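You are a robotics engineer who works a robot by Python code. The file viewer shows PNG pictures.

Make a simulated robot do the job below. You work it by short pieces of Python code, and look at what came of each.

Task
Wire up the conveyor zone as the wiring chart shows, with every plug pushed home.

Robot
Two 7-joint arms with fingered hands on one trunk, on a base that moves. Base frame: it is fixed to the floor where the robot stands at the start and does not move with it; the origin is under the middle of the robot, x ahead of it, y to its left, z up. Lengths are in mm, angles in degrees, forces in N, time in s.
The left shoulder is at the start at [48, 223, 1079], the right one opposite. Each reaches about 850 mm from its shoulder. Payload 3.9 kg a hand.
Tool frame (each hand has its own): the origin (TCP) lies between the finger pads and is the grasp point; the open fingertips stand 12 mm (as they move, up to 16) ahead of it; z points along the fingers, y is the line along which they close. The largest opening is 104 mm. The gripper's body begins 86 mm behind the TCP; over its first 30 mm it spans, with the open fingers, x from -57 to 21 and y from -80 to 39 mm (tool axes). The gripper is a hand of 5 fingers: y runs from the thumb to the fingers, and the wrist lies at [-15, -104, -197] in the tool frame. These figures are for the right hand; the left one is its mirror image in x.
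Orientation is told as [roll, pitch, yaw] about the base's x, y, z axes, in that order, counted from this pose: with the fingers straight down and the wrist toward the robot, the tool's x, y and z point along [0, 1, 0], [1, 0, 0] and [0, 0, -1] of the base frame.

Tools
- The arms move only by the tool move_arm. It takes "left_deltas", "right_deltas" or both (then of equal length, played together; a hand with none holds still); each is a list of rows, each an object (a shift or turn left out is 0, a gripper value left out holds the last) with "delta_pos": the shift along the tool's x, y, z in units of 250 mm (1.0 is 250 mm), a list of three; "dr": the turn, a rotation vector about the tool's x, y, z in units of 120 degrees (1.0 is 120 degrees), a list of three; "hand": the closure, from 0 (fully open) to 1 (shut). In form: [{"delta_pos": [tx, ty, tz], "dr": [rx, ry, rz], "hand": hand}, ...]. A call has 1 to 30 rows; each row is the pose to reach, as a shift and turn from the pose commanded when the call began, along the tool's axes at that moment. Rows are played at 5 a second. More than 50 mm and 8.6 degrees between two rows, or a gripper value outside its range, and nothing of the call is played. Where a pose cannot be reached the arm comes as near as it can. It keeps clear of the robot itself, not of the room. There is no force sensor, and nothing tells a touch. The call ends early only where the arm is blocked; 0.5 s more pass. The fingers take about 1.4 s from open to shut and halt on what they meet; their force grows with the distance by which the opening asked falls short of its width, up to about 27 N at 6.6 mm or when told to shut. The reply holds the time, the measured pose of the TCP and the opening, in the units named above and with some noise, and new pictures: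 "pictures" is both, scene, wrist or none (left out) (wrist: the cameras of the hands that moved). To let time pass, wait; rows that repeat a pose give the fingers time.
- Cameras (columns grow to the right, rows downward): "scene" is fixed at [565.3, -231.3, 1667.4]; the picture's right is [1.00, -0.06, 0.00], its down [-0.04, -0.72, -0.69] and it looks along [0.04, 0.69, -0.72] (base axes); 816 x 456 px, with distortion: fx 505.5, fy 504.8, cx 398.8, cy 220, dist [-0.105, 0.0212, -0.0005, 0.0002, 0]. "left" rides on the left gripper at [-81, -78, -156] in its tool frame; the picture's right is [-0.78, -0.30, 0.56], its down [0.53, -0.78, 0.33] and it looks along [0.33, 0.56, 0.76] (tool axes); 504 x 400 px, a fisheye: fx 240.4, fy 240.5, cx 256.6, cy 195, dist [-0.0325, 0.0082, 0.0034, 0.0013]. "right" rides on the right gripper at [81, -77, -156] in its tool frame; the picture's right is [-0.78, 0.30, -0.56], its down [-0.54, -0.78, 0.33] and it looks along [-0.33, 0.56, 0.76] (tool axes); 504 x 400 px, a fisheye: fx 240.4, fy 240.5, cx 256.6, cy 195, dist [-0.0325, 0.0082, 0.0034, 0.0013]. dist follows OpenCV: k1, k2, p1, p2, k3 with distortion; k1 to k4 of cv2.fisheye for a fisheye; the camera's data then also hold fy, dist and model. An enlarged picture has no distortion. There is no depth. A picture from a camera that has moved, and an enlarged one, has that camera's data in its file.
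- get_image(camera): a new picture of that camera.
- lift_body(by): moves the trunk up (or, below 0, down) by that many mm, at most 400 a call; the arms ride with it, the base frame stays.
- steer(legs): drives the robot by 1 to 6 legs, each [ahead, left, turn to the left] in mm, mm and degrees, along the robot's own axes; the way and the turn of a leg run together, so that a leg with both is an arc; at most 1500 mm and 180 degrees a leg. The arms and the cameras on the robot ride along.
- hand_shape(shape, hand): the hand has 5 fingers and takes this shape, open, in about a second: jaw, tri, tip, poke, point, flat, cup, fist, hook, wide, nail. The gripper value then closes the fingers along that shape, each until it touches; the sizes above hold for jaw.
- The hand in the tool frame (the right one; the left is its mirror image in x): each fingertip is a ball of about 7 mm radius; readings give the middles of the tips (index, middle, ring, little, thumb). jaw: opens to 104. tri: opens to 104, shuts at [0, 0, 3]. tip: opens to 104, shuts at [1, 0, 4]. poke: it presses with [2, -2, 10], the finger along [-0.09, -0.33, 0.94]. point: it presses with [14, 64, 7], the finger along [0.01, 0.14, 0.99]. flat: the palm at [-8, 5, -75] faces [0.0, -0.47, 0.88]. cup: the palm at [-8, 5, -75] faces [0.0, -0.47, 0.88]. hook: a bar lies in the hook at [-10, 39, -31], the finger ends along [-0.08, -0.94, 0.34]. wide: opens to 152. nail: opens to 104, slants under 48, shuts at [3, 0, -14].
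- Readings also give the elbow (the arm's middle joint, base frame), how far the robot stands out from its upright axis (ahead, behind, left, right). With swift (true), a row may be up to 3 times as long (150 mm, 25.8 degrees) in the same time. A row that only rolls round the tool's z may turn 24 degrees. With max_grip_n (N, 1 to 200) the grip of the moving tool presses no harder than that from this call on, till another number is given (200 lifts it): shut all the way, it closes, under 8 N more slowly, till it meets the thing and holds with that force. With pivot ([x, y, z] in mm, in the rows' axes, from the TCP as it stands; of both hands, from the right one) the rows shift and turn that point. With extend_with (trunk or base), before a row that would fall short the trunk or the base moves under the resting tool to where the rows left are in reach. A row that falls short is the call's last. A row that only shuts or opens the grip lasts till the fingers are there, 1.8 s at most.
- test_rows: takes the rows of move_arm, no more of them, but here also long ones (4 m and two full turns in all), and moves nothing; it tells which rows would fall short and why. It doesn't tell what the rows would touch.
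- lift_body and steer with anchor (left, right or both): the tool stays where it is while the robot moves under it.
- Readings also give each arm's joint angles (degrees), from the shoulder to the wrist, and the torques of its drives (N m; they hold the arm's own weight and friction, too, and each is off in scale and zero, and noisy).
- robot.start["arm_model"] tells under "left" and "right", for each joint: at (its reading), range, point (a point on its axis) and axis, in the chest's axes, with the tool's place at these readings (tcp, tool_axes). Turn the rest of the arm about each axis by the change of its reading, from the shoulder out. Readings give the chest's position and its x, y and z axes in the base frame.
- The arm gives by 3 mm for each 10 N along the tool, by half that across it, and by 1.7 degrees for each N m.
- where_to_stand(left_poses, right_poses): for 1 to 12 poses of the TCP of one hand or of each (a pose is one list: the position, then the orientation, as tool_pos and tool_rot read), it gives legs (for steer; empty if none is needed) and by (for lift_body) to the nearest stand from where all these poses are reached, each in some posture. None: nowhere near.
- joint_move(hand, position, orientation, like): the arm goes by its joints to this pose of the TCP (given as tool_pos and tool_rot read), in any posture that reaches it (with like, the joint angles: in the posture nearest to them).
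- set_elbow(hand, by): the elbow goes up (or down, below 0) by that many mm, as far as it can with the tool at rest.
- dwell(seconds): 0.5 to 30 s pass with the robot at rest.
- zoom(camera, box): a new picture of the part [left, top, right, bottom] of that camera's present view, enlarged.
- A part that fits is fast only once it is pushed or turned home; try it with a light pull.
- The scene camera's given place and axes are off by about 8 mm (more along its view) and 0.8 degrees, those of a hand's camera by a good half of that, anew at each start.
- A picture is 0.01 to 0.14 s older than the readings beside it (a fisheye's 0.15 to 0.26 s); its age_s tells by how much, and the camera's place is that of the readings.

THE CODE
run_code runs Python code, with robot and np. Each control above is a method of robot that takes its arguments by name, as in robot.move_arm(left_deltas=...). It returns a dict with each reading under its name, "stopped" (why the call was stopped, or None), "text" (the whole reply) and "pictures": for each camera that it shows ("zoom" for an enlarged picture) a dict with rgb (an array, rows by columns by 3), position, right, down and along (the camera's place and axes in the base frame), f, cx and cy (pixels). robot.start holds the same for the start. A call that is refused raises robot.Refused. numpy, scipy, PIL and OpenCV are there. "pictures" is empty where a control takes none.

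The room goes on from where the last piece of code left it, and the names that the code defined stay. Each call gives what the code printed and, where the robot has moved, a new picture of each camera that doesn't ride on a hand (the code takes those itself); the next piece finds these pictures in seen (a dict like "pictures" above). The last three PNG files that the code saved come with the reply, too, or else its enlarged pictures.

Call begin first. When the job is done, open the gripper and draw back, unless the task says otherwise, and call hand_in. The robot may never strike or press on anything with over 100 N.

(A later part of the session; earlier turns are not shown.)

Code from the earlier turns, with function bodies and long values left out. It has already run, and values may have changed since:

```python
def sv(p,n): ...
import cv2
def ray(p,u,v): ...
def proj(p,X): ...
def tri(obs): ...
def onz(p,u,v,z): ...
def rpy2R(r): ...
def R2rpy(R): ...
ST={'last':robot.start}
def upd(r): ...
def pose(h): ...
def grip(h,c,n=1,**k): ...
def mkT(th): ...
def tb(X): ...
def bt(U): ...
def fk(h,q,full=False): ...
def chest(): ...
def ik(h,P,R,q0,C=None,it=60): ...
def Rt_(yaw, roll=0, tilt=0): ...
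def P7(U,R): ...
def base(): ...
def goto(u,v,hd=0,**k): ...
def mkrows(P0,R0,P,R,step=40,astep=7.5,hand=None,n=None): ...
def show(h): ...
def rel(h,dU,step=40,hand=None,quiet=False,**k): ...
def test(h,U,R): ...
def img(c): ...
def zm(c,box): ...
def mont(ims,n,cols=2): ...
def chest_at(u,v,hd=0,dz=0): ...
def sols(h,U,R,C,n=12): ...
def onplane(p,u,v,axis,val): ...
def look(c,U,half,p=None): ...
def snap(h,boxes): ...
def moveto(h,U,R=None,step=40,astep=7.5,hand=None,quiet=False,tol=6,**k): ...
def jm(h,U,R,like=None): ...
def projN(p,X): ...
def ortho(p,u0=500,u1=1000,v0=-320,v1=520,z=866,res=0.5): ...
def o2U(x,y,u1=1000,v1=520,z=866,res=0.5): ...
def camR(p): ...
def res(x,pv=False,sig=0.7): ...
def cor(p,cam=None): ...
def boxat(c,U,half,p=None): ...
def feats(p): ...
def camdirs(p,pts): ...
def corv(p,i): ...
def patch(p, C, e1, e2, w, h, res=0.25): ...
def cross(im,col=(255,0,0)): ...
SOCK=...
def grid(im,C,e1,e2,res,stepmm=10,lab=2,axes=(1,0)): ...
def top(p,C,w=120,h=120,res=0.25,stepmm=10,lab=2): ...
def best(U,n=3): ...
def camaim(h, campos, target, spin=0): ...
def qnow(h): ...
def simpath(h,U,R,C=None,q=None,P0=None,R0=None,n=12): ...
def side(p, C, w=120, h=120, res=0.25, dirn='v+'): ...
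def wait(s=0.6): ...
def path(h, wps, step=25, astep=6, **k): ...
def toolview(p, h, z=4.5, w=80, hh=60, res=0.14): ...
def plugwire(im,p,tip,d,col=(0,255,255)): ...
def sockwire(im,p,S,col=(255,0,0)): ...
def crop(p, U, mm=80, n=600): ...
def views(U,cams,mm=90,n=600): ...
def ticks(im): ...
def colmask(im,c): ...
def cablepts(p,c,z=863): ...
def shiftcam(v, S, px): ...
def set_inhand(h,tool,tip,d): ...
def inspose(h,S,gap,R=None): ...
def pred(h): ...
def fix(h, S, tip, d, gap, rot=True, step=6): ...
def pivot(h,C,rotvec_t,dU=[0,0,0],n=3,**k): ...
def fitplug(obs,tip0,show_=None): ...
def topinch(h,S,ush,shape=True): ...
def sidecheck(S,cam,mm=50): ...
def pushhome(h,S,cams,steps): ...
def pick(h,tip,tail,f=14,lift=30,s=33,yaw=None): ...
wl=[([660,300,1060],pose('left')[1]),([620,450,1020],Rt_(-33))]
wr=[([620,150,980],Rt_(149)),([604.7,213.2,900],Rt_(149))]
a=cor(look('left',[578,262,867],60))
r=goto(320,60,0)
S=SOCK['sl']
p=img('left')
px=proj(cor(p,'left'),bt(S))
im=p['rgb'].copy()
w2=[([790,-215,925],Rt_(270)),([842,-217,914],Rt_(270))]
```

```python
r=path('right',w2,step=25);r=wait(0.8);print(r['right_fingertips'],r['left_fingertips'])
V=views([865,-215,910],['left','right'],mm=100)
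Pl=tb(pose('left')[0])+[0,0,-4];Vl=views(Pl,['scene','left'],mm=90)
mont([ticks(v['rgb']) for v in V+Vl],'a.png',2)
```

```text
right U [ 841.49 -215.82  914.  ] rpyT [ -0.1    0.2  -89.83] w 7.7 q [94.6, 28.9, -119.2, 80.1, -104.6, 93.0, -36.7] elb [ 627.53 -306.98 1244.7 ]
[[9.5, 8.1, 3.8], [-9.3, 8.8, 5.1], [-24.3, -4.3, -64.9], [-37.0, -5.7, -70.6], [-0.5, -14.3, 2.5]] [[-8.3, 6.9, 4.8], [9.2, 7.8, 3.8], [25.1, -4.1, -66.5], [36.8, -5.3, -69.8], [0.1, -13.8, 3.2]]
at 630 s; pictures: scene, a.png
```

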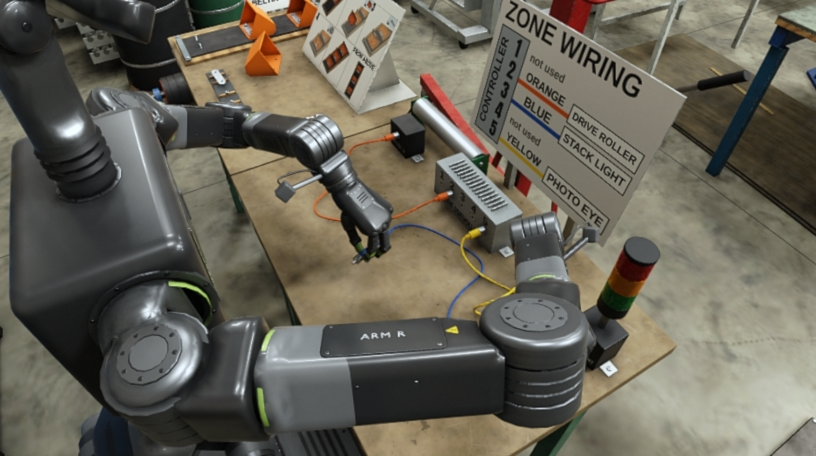

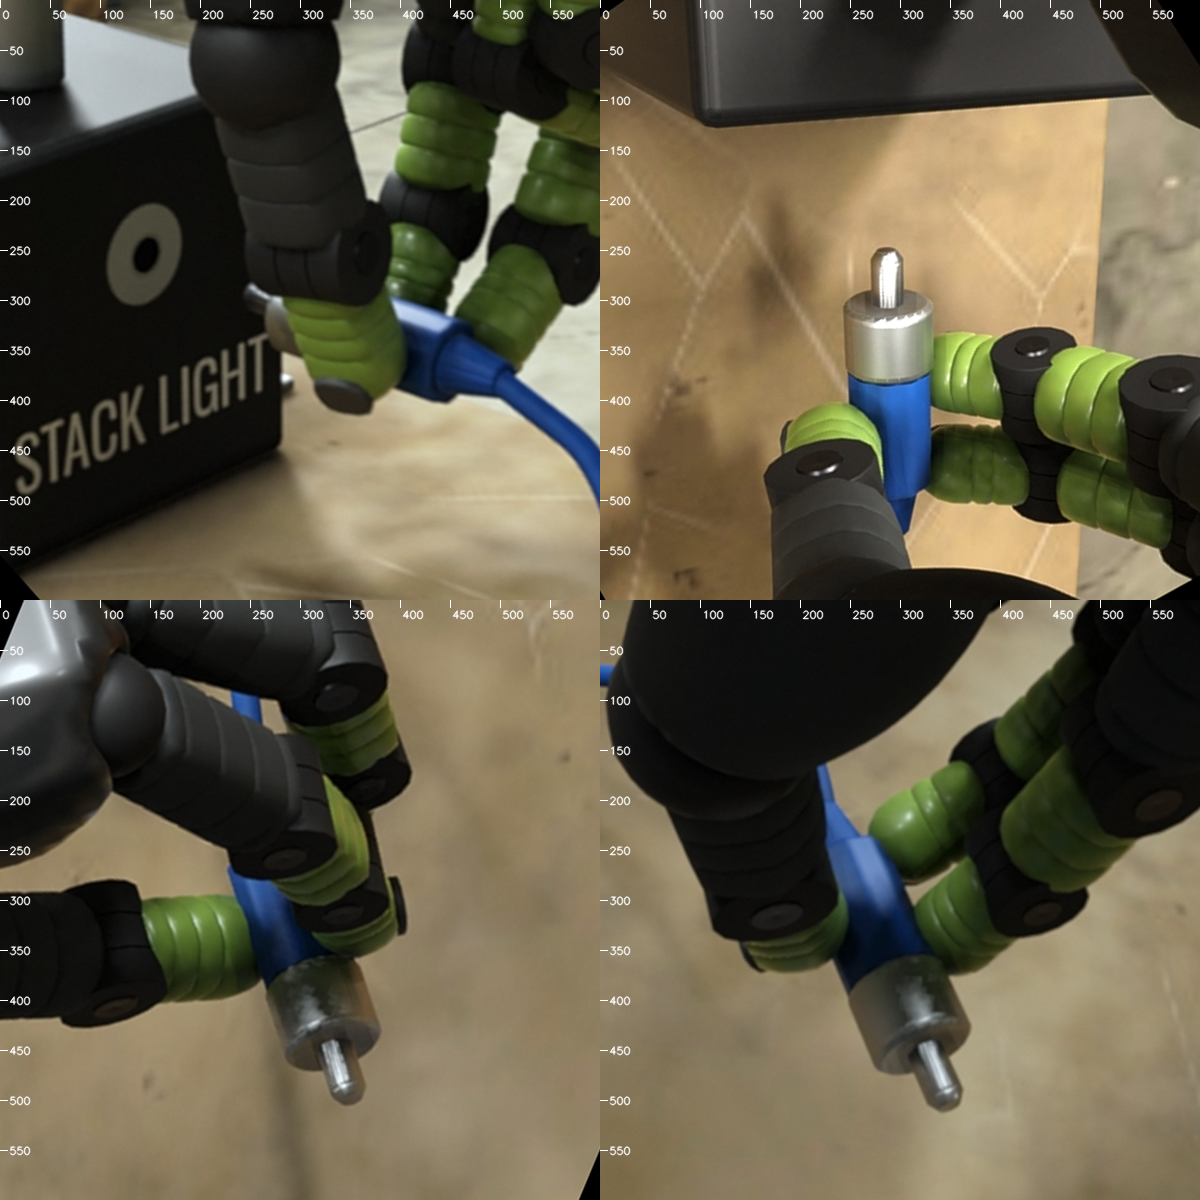

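```python
print([projN(v,bt(S)) for v in V[:1]])
Vs=[shiftcam(V[0],S,(144,254)),V[1]]
tip,d=fitplug([(Vs[1],2.25,(287,264)),(Vs[1],9.5,(288,305)),(Vs[1],21.5,(289,370)),(Vs[1],43.5,(290,487)),(Vs[0],53.7,(505,382)),(Vs[0],2.25,(256,297))],[875,-215,910])
r=fix('right',S,tip,d,5);r=wait(0.8);show('right')
V=views([880,-215,910],['left','right'],mm=80)
mont([ticks(v['rgb']) for v in V],'a.png',3)
```

```text
[array([145.66, 250.7 ])]
tip [ 873.82 -212.48  910.25] yaw 1.3 pitch 1.4 res [-1.  0. -1.  0. -1.  1. -0. -3. -0. -1.  3. -1.]
right U [ 862.5  -220.88  912.8 ] rpyT [ -1.3    0.2  -90.93] w 7.7 q [93.2, 25.8, -118.5, 71.1, -103.1, 92.8, -42.1] elb [ 633.4  -287.77 1237.1 ]
at 633 s; pictures: scene, a.png
```

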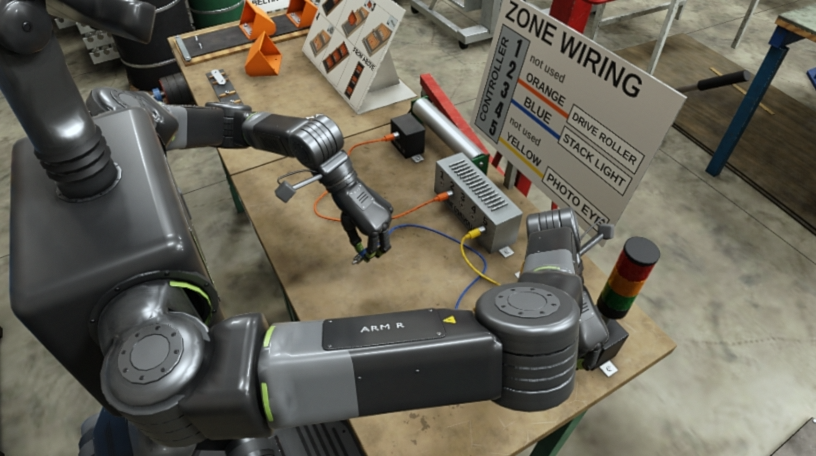

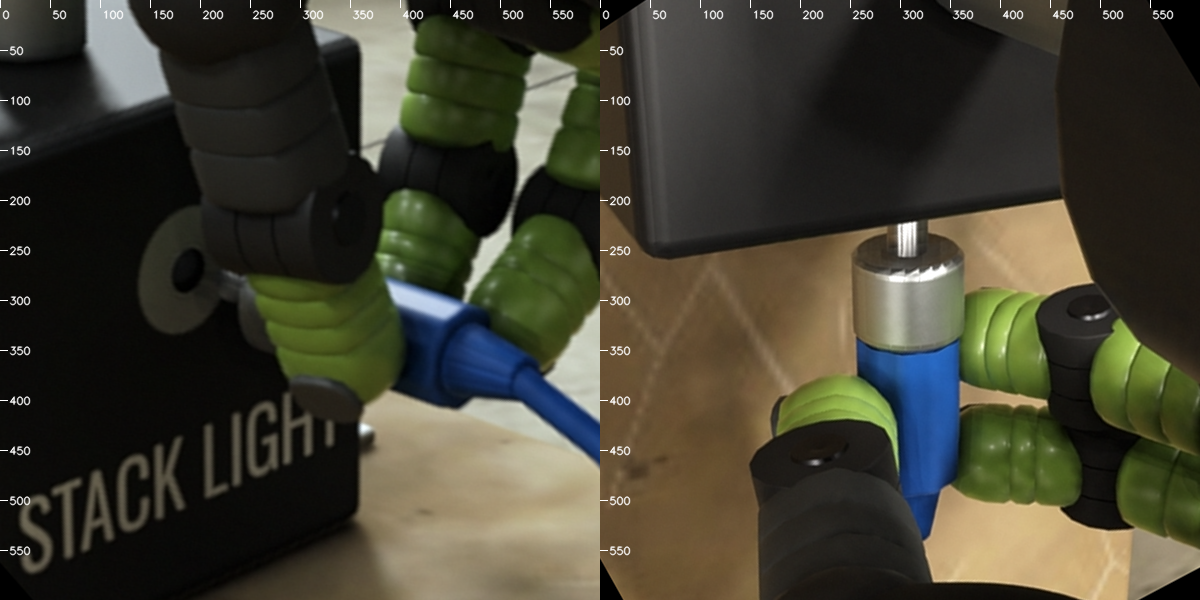

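```python
Vs=[shiftcam(V[0],S,(185,269)),V[1]]
tip,d=fitplug([(Vs[1],9.5,(308,252)),(Vs[1],21.5,(308,334)),(Vs[1],43.5,(308,480)),(Vs[0],53.7,(526,381)),(Vs[0],2.25,(230,286))],[895,-215,910])
r=fix('right',S,tip+[0,0.4,0],d,1.0,rot=False);r=wait(0.8);show('right');print(r['right_joint torques'])
V=views([885,-215,910],['left','right'],mm=70)
mont([ticks(v['rgb']) for v in V],'a.png',3)
```

```text
tip [ 895.48 -216.46  908.82] yaw 0.4 pitch -0.5 res [-1.  1. -1.  2.  0. -4. -1. -1.  2. -0.]
right U [ 868.37 -219.84  914.7 ] rpyT [ -1.3    0.2  -91.03] w 7.7 q [93.1, 25.2, -118.4, 69.9, -103.0, 92.7, -42.7] elb [ 637.39 -282.45 1237.3 ]
[18.99, -1.05, 6.17, -1.04, -0.68, 0.63, -0.06]
at 634 s; pictures: scene, a.png
```

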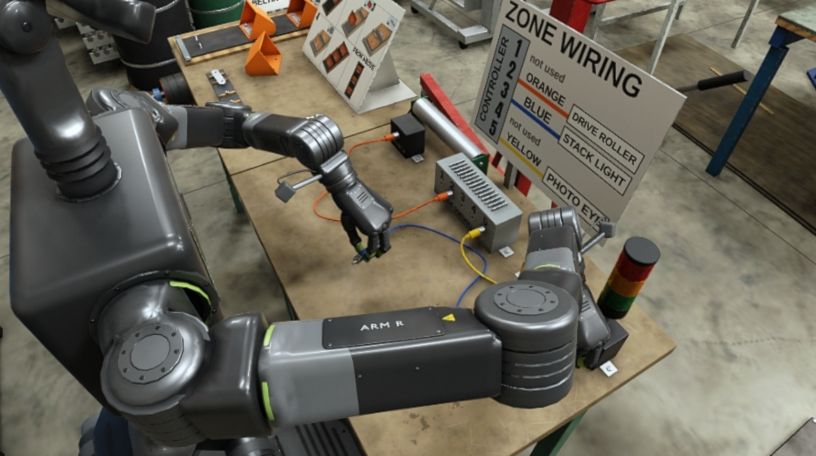

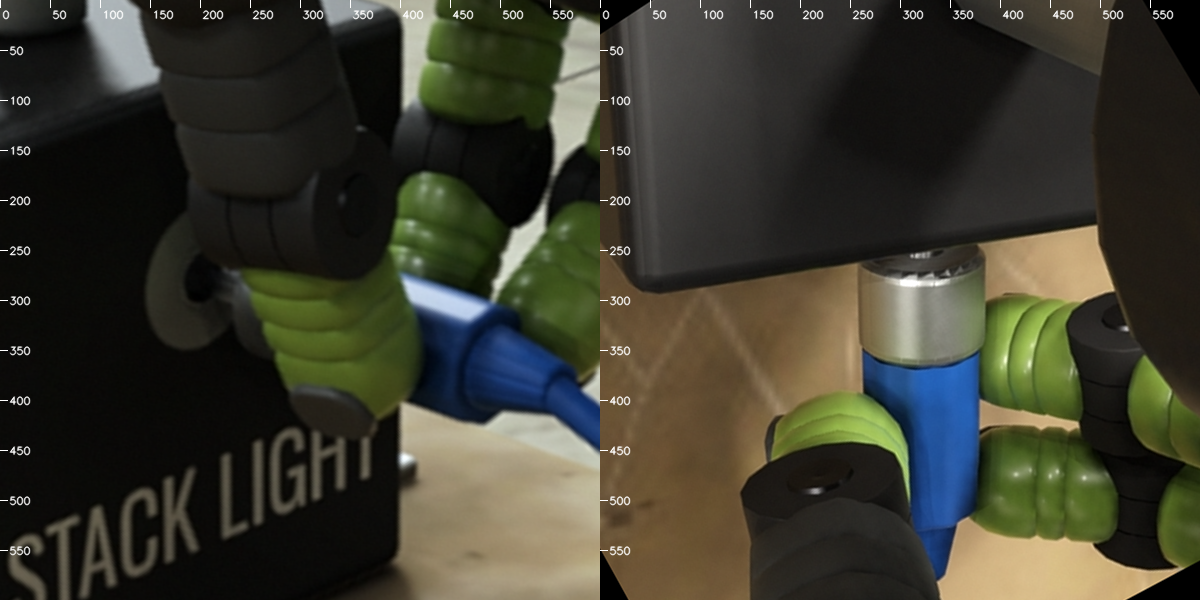

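```python
r=rel('right',[0,1.4,0],quiet=True)
r=rel('right',[10,0.8,0],step=1.5,quiet=True);r=wait(0.8);show('right');print(r['right_joint torques'],r['right_fingertips'])
V=views([885,-215,910],['left','right'],mm=70)
mont([ticks(v['rgb']) for v in V],'a.png',3)
```

```text
right U [ 874.44 -217.9   915.  ] rpyT [ -1.6    0.   -91.13] w 6.8 q [92.4, 23.5, -118.2, 66.3, -102.6, 92.8, -44.6] elb [ 638.6  -273.87 1235.1 ]
[22.37, -2.59, 7.64, -2.62, -2.27, -1.45, 0.31] [[9.5, 8.1, 3.8], [-9.3, 8.8, 5.1], [-24.3, -4.3, -64.9], [-37.0, -5.7, -70.6], [-0.9, -13.9, 2.8]]
at 637 s; pictures: scene, a.png
```

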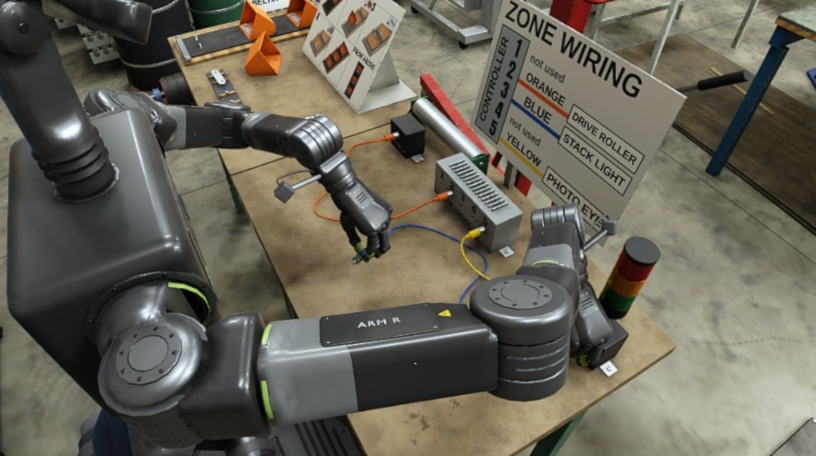

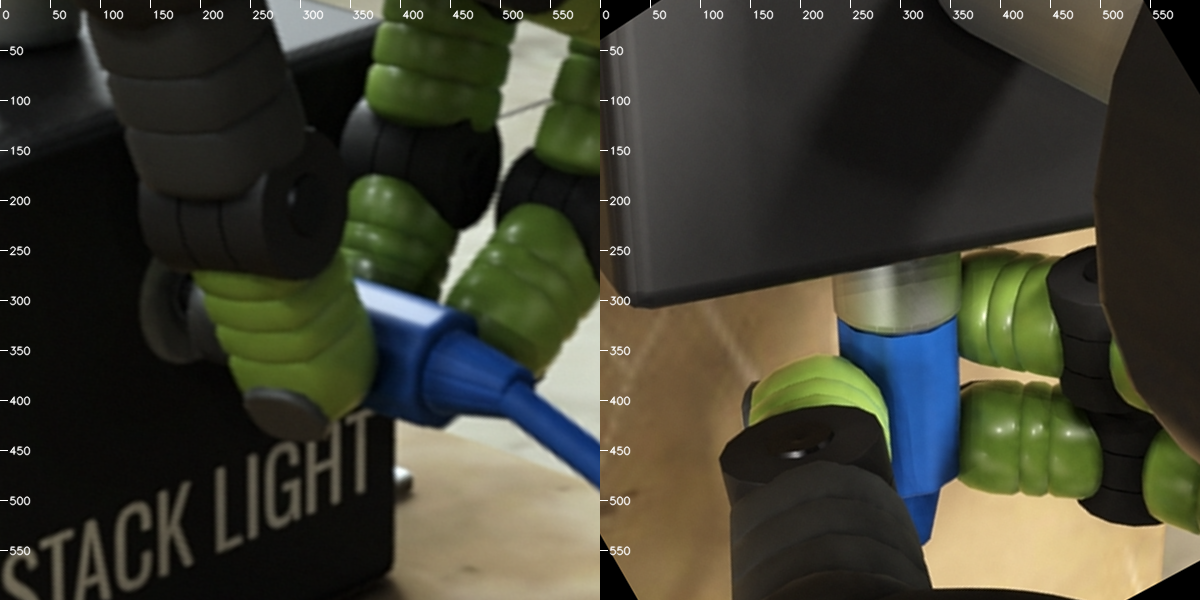

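```python
r=rel('right',[2,0.4,0],step=1,quiet=True);r=wait(0.5);print(r['right_joint torques'])
r=rel('right',[-4,0,0],step=4,quiet=True);r=grip('right',0.74,2)
topinch('right',S,863.5)
V=views([875,-215,910],['left','right'],mm=80)
mont([ticks(v['rgb']) for v in V],'a.png',3);print(ST['last']['left_width'])
```

```text
[21.85, -2.97, 7.42, -2.4, -2.01, -1.33, 0.24]
right U [ 849.16 -216.61  965.6 ] rpyT [ -0.1   -0.3  -90.53] w 25.8 q [99.3, 29.1, -117.3, 80.1, -102.2, 97.6, -39.6] elb [ 626.59 -302.8  1269.8 ]
right U [ 856.42 -216.87  910.3 ] rpyT [  0.1    0.1  -89.93] w 21.2 q [93.2, 27.0, -118.4, 75.2, -105.0, 92.3, -39.3] elb [ 632.59 -293.12 1235.2 ]
[18.69, -0.98, 6.21, -0.87, -0.64, 0.63, -0.06] [[1.4, 19.4, 4.5], [-9.0, -4.0, -47.4], [-25.5, -6.6, -55.6], [-37.1, -8.2, -61.0], [0.1, -20.2, 2.9]]
4.0
at 649 s; pictures: scene, a.png
```

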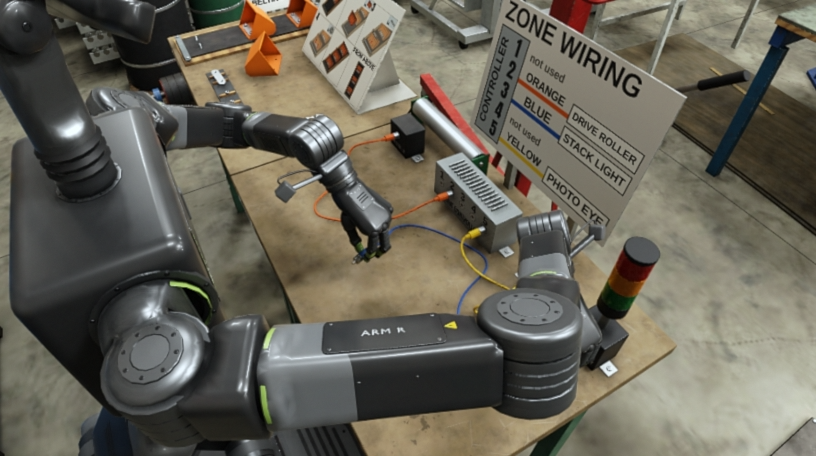

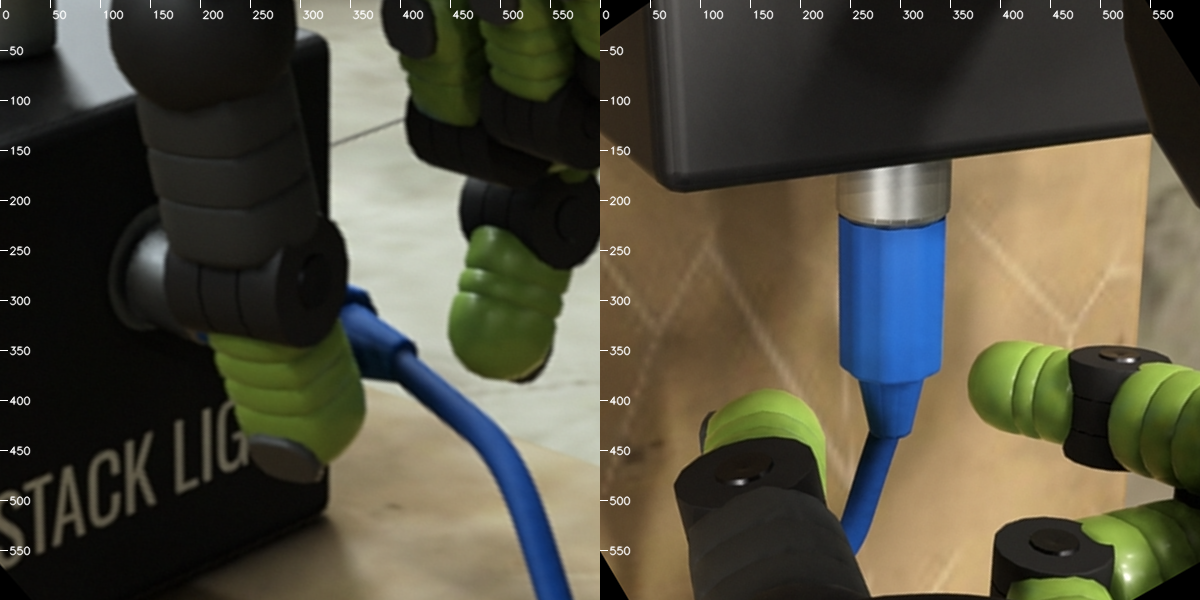

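```python
r=rel('right',[2.5,0.6,1.3],quiet=True)
out=pushhome('right',S,['left'],[[10,1.8,0.3],[8,1.4,0]]);print(ST['last']['left_width'],ST['last']['left_fingertips'])
```

```text
pinch [ 858.05 -216.19  912.2 ] [2.7, 6.3, 5.5] [-0.5, -10.2, 3.2] [18.54 -2.21  6.56 -1.21 -1.04  0.11  0.  ]
[ 861.03 -215.46  911.3 ] [ 4.56 -1.02  2.33 -2.06 -1.96 -2.18  0.38] [0.8, 8.0, 5.0] [-1.9, -8.6, 3.0]
[ 863.73 -214.62  913.4 ] [ 7.74 -2.64  3.76 -4.85 -4.29 -5.06  0.78] [1.5, 9.6, 6.0] [-4.0, -6.9, 2.2]
4.2 [[-9.4, 6.9, 3.7], [8.7, 8.5, 3.8], [25.1, -4.1, -66.5], [36.8, -5.3, -69.8], [-0.1, -14.6, 4.5]]
at 659 s; pictures: scene, a.png, b.png
```

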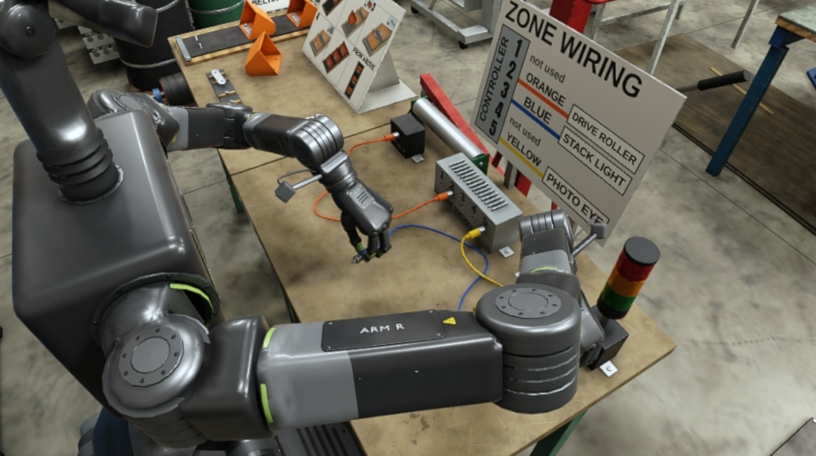

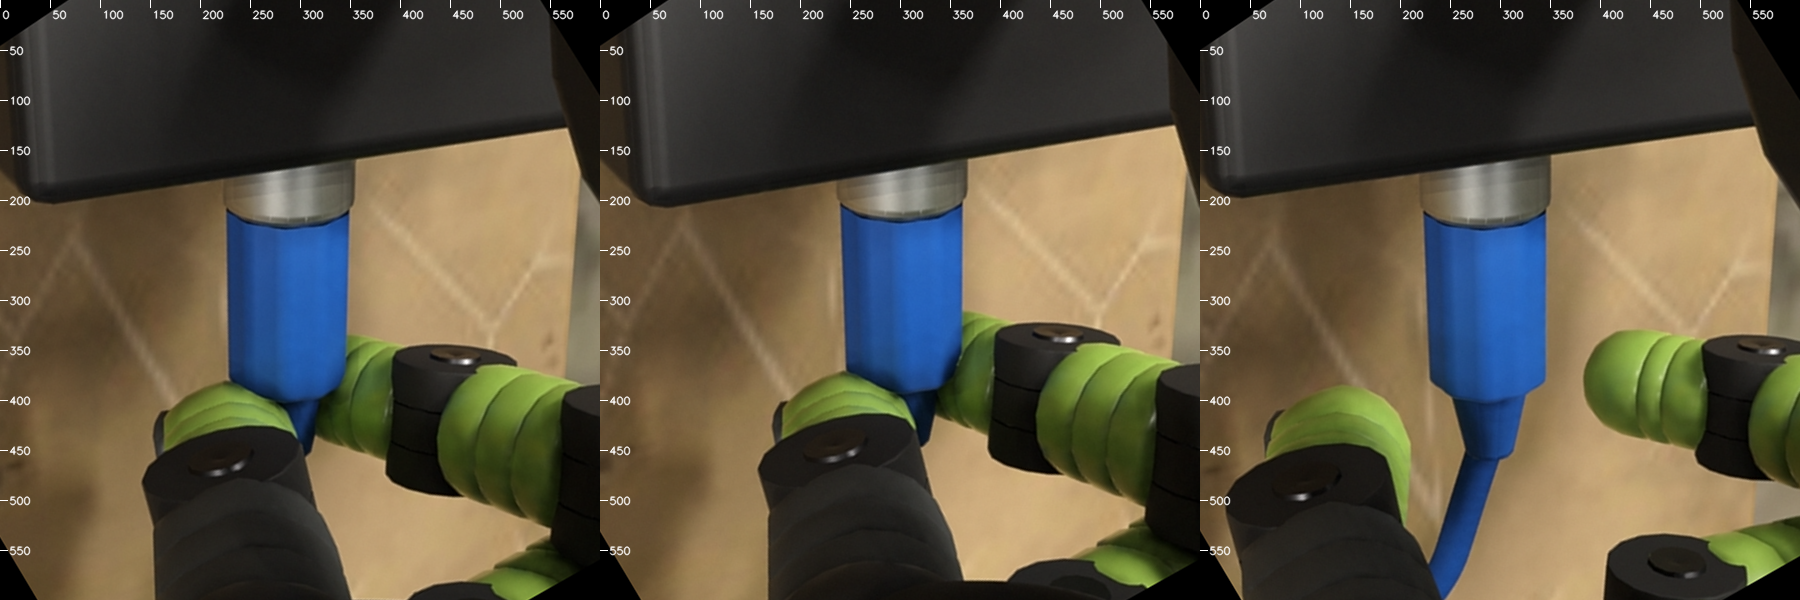

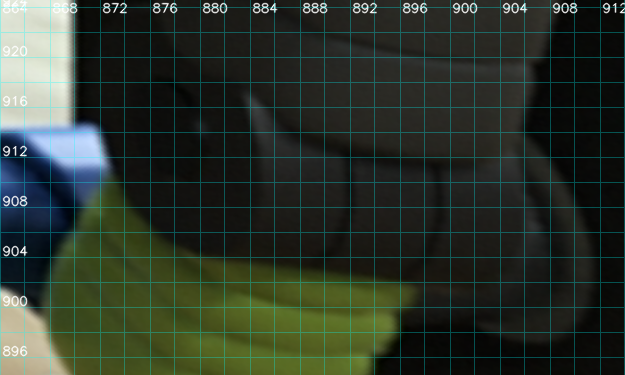

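```python
w=[(tb(pose('right')[0])+[-5,0,50],Rt_(-90)),([770,-240,990],Rt_(-80)),([740,-260,980],Rt_(-10)),([780,-280,925],Rt_(30))]
assert path('right',w,check=True)
r=path('right',w,step=30)
S=SOCK['p3']
w=[([690,130,955],Rt_(-10)),([770,150,945],Rt_(60)),([825,160,930],Rt_(90)),([842,161,914],Rt_(90))]
assert path('left',w,check=True)
r=path('left',w,step=25,astep=7);r=wait(0.8);print(r['left_width'],r['left_fingertips'])
V=views([865,161,910],['scene','right','left'],mm=100)
mont([ticks(v['rgb']) for v in V],'a.png',3)
```

```text
right hand would fall short: row 26 (row 26: joint 7 at its end (1 is at the shoulder); short by 3.0 mm and 2.0 degrees; another posture of the arm reaches the last pose; with extend_with the robot looks for a place from which the rows are in reach)
Traceback (most recent call last):
  File "code108", line 2, in <module>
    assert path('right',w,check=True)
           ~~~~^^^^^^^^^^^^^^^^^^^^^^
AssertionError
at 659 s; pictures: scene
```

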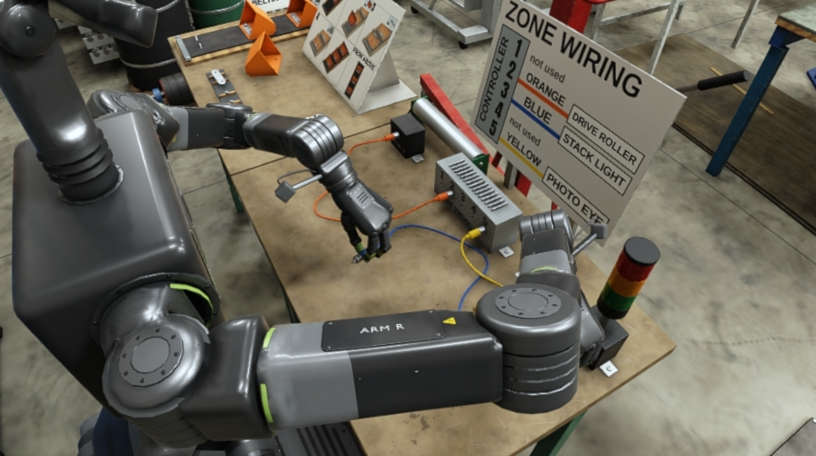

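```python
w=[(tb(pose('right')[0])+[-5,0,50],Rt_(270)),([720,-215,985],Rt_(262)),([660,-190,985],Rt_(170))]
assert path('right',w,check=True)
r=path('right',w,step=30)
w=[([700,-170,975],Rt_(110)),([790,-140,955],Rt_(85))]
assert path('right',w,check=True)
r=path('right',w,step=30)
S=SOCK['p3']
w=[([690,130,955],Rt_(-10)),([770,150,945],Rt_(60)),([825,160,930],Rt_(90)),([842,161,914],Rt_(90))]
assert path('left',w,check=True)
r=path('left',w,step=25,astep=7);r=wait(0.8);print(r['left_width'],r['left_fingertips'])
V=views([865,161,910],['scene','right','left'],mm=100)
mont([ticks(v['rgb']) for v in V],'a.png',3)
```

```text
every row is in reach
right U [ 660.73 -188.28  985.6 ] rpyT [  0.3   -0.1  170.17] w 26.4 q [103.2, 48.6, -115.9, 100.2, -53.5, 93.5, 55.1] elb [ 559.61 -394.93 1272.8 ]
every row is in reach
right U [ 789.7 -139.9  955.4] rpyT [ 0.    0.   85.07] w 26.4 q [97.8, 50.2, -115.8, 89.2, -48.6, 49.2, 113.1] elb [ 558.14 -402.18 1257.1 ]
every row is in reach
left U [841.28 159.26 912.3 ] rpyT [ 0.   -0.2  89.97] w 5.0 q [82.1, 5.4, -100.4, 63.4, 68.1, -108.2, 148.0] elb [ 651.01  298.09 1185.7 ]
4.8 [[-8.0, 7.4, 4.9], [7.6, 9.6, 3.7], [25.1, -4.1, -66.5], [36.8, -5.3, -69.8], [-0.2, -15.0, 2.4]]
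at 674 s; pictures: scene, a.png
```

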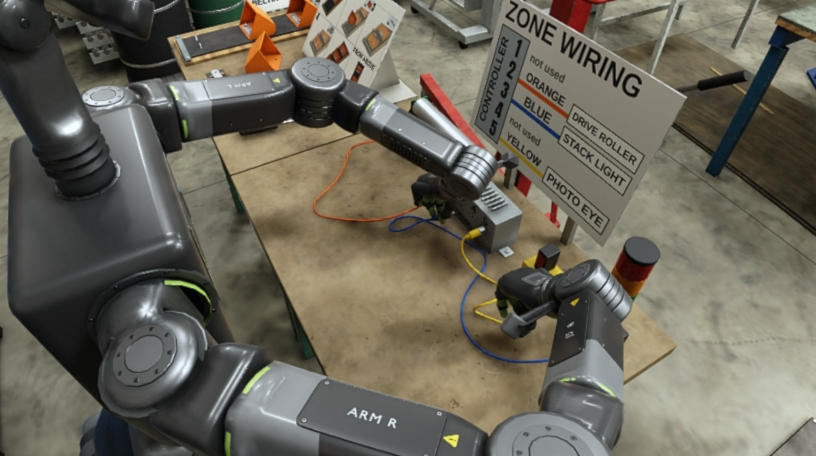

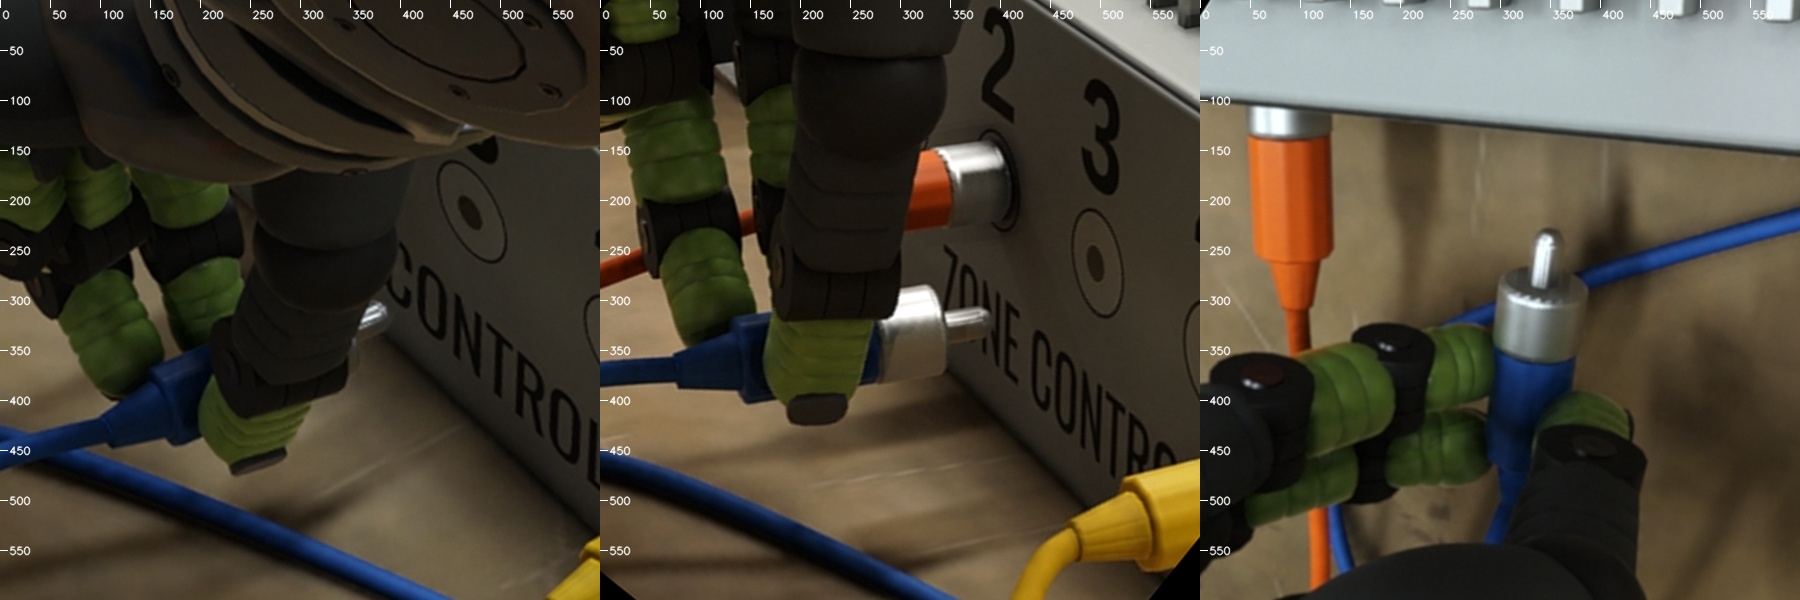

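```python
print([projN(v,bt(S)) for v in V[:2]])
Vs=[shiftcam(V[0],S,(472,212)),shiftcam(V[1],S,(498,262)),V[2]]
tip,d=fitplug([(Vs[2],2.25,(349,244)),(Vs[2],9.5,(344,284)),(Vs[2],21.5,(336,348)),(Vs[1],53.7,(80,371)),(Vs[1],2.25,(378,320)),(Vs[0],53.7,(105,433)),(Vs[0],2.25,(376,316))],[875,160,910])
r=fix('left',S,tip,d,5);r=wait(0.8);show('left')
V=views([878,161,910],['scene','right','left'],mm=80)
mont([ticks(v['rgb']) for v in V],'a.png',3)
```

```text
[array([471.03, 213.15]), array([492.18, 267.27])]
tip [877.18 153.28 906.67] yaw -6.4 pitch 2.0 res [ 1. -1.  1. -1.  2. -0. -4.  0.  0.  0.  1. -1. -1. -3.]
left U [858.16 164.37 917.5 ] rpyT [ 2.1  -0.1  96.07] w 4.8 q [81.8, 1.3, -99.1, 50.4, 69.6, -109.1, 144.0] elb [ 653.73  270.53 1180.6 ]
at 676 s; pictures: scene, a.png
```

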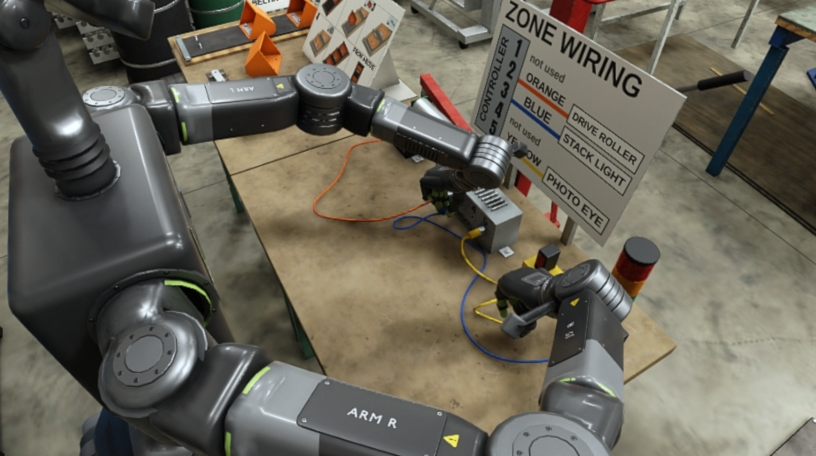

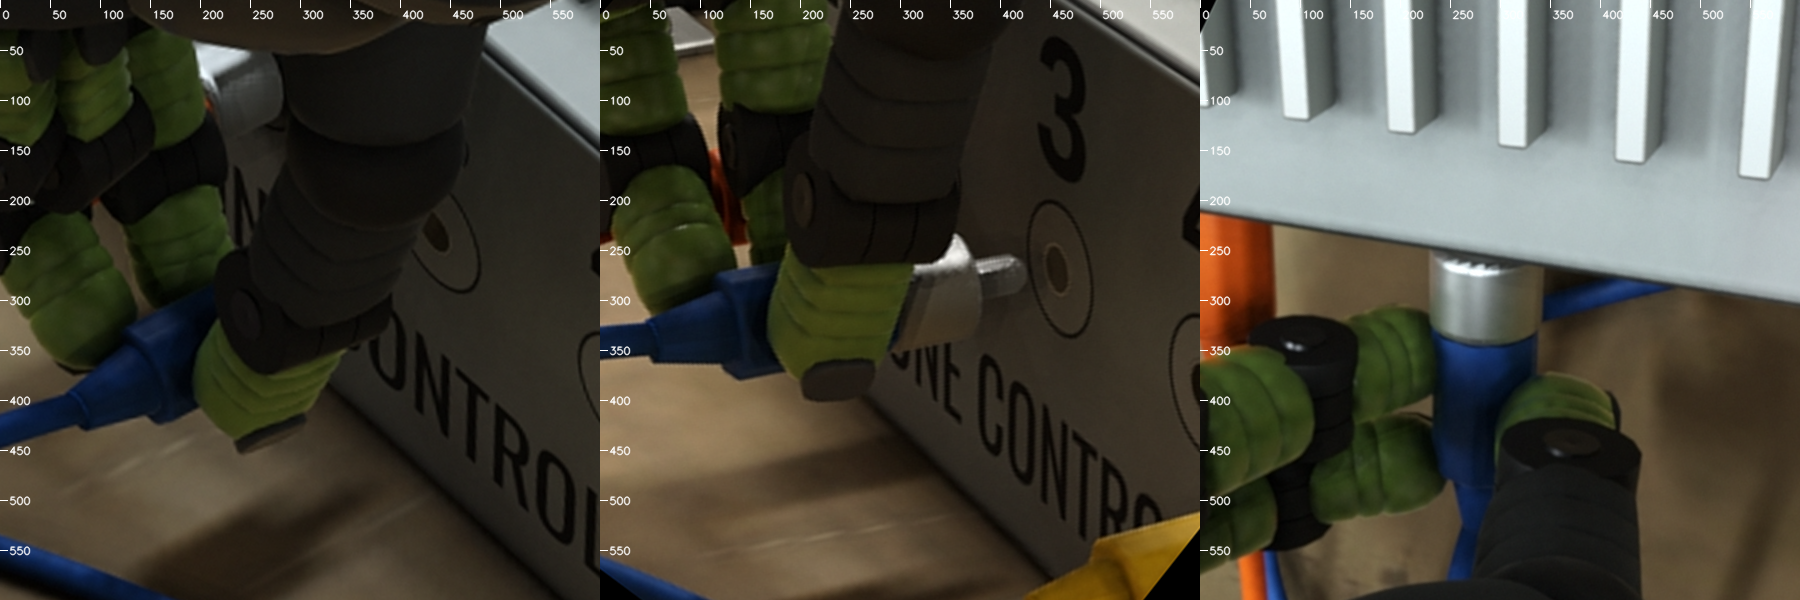

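```python
Vs=[shiftcam(V[0],S,(439,234)),shiftcam(V[1],S,(460,268)),V[2]]
tip,d=fitplug([(Vs[2],21.5,(286,330)),(Vs[2],43.5,(286,472)),(Vs[1],53.7,(52,340)),(Vs[1],2.25,(410,273)),(Vs[0],53.7,(78,408))],[895,160,910])
r=fix('left',S,tip,d,1.2,rot=False);r=wait(0.8);show('left');print(r['left_joint torques'])
V=views([882,161,910],['scene','right','left'],mm=80)
mont([ticks(v['rgb']) for v in V],'a.png',3)
```

```text
tip [895.47 161.76 910.2 ] yaw -0.7 pitch -0.7 res [ 5. -3.  3. -5. -3. -6. -4. -3. -1.  2.]
left U [864.43 164.34 916.8 ] rpyT [ 2.1  -0.1  96.07] w 5.4 q [81.7, 0.4, -99.2, 48.2, 69.3, -108.7, 142.7] elb [ 654.24  267.1  1182.2 ]
[19.51, -0.62, 3.97, -0.06, -0.33, -0.73, 0.0]
at 678 s; pictures: scene, a.png
```

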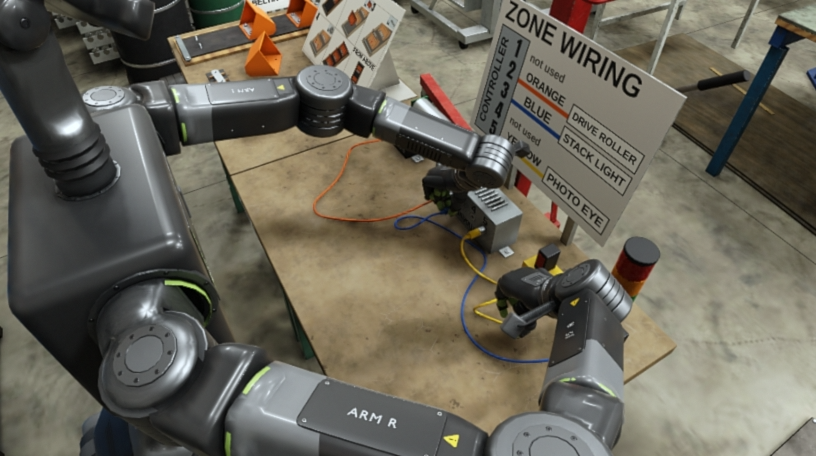

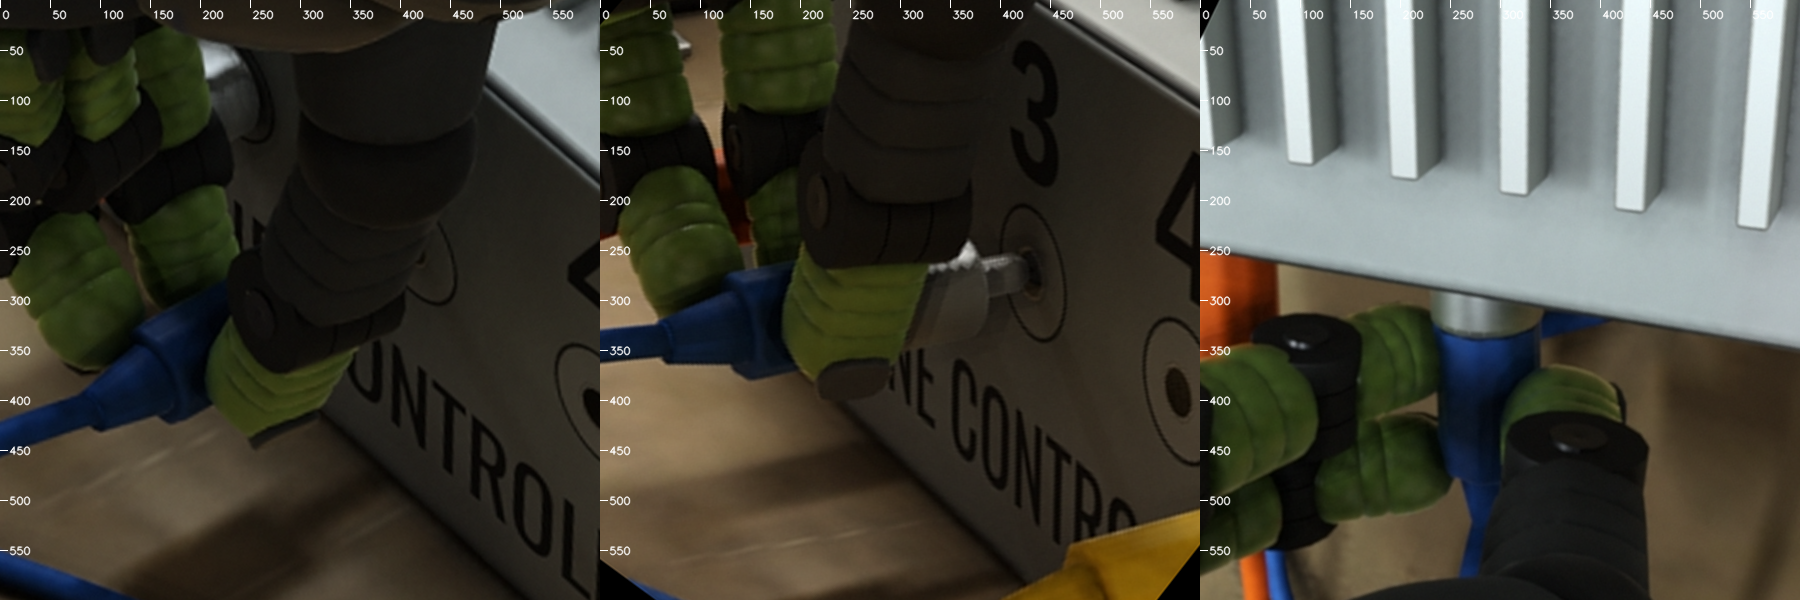

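```python
r=rel('left',[0.5,-0.3,-0.4],quiet=True)
r=rel('left',[9,-1.0,0],step=1.5,quiet=True);r=wait(0.8);show('left');print(r['left_joint torques'],r['left_fingertips'])
V=views([882,161,910],['scene','right','left'],mm=80)
mont([ticks(v['rgb']) for v in V],'a.png',3)
```

```text
left U [870.3  161.31 915.8 ] rpyT [ 2.4  -0.4  96.17] w 4.7 q [81.4, -2.0, -99.4, 42.8, 68.7, -107.8, 139.8] elb [ 651.72  253.51 1179.1 ]
[22.0, -1.06, 3.18, -0.53, -1.32, 0.83, 0.25] [[-7.1, 7.5, 5.6], [8.2, 8.4, 3.3], [25.1, -4.1, -66.5], [36.8, -5.3, -69.8], [1.4, -13.5, 3.0]]
at 681 s; pictures: scene, a.png
```

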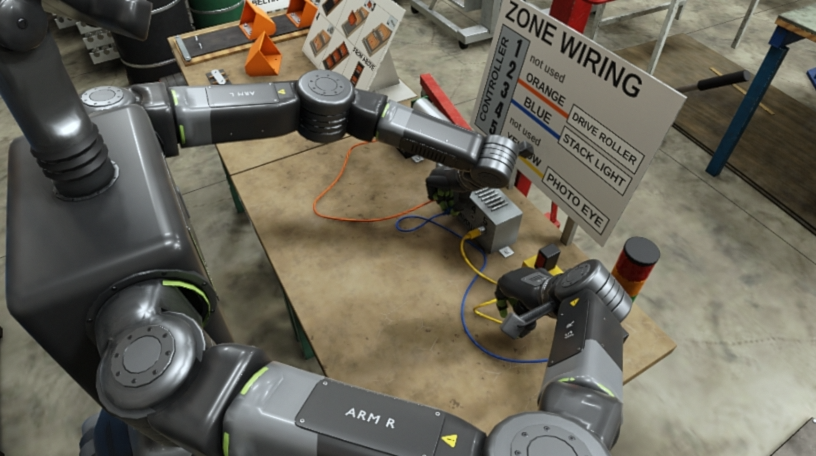

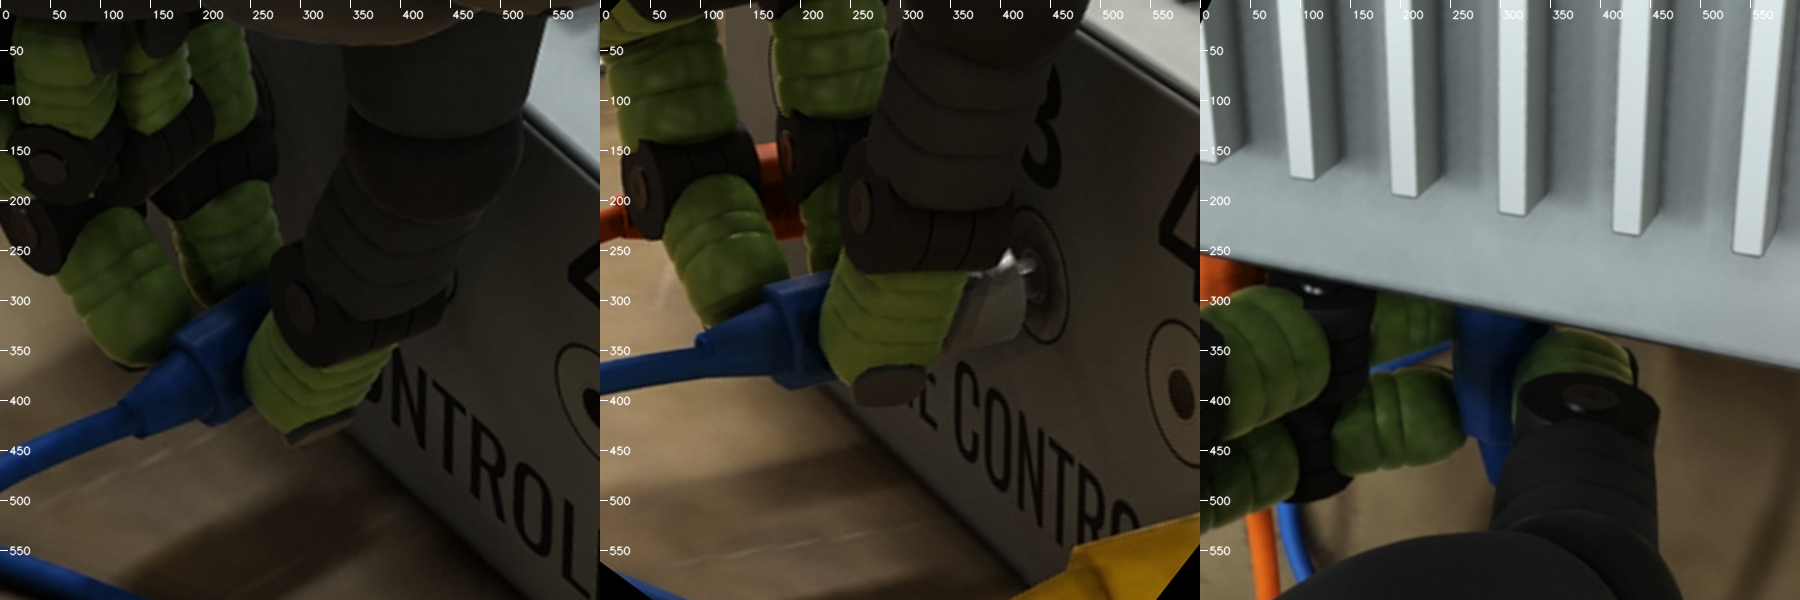

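```python
r=rel('left',[3,1.0,0.6],step=1,quiet=True);r=wait(0.5);print(r['left_joint torques'])
r=rel('left',[-4,0,0],step=4,quiet=True);r=grip('left',0.77,2)
topinch('left',S,863.5)
V=views([875,161,910],['right','left'],mm=80)
mont([ticks(v['rgb']) for v in V],'a.png',2)
```

```text
[22.73, -0.31, 3.32, -1.21, -1.94, 1.49, 0.36]
left U [848.54 161.87 965.2 ] rpyT [-0.1  -0.3  90.07] w 25.3 q [88.5, 6.0, -100.7, 64.7, 72.9, -110.9, 146.6] elb [ 656.53  301.72 1217.4 ]
left U [856.44 162.3  910.5 ] rpyT [ 0.    0.2  90.17] w 23.4 q [83.0, 4.1, -102.1, 58.7, 69.3, -105.8, 145.1] elb [ 656.75  290.72 1186.7 ]
[19.13, -0.82, 4.03, -0.09, -0.35, -0.74, -0.06] [[0.4, 19.4, 4.2], [8.1, -3.6, -46.5], [25.0, -6.8, -55.0], [36.1, -7.5, -61.8], [-0.5, -19.5, 3.3]]
at 693 s; pictures: scene, a.png
```

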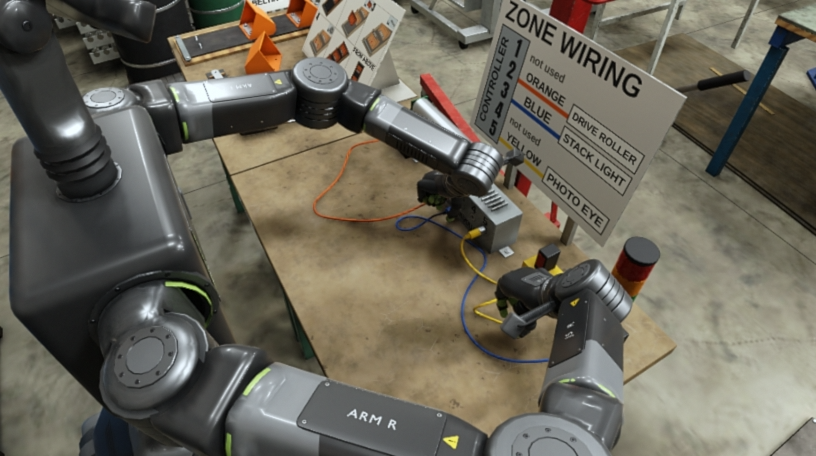

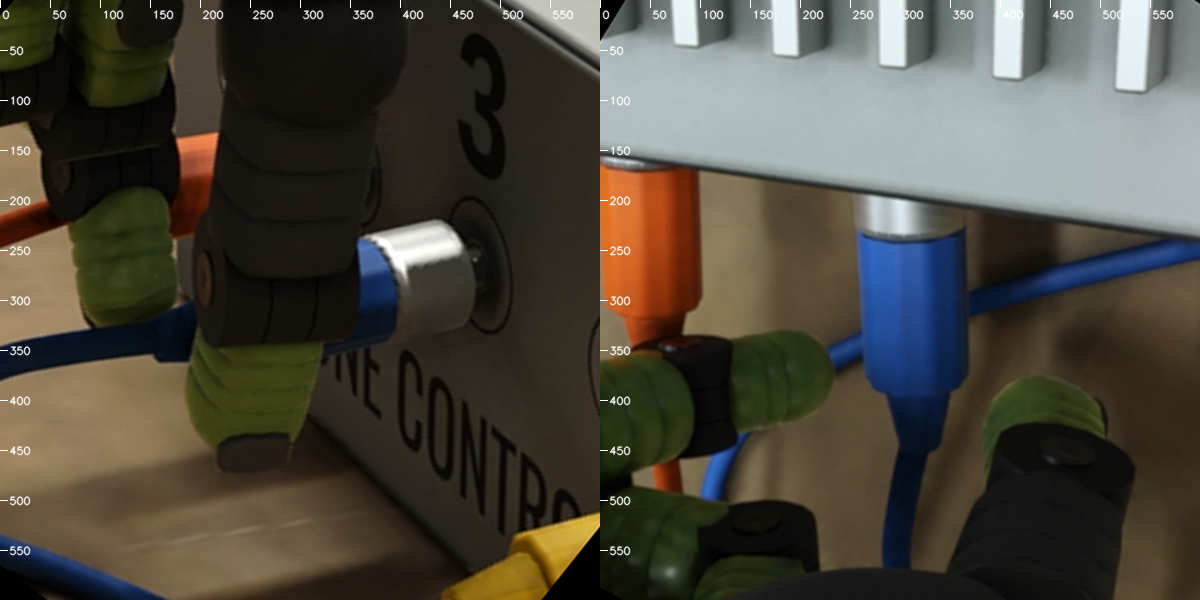

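```python
r=rel('left',[0,0,1.0],quiet=True)
out=pushhome('left',S,['right'],[[12,-1.0,0.8],[9,-1.5,0]])
```

```text
pinch [854.77 162.74 911.5 ] [-2.1, 6.4, 4.1] [0.8, -8.4, 2.8] [19.92 -1.29  4.37 -0.26 -0.65 -0.36 -0.09]
[861.8  162.69 909.1 ] [ 4.51  0.79  0.38 -2.02 -1.97  2.31  0.46] [-1.0, 8.2, 5.2] [3.2, -6.9, 2.0]
[863.78 160.79 909.9 ] [10.22  1.23  0.71 -4.29 -4.41  4.96  0.82] [-1.0, 8.8, 4.9] [4.0, -6.0, 1.7]
at 704 s; pictures: scene, a.png, b.png
```

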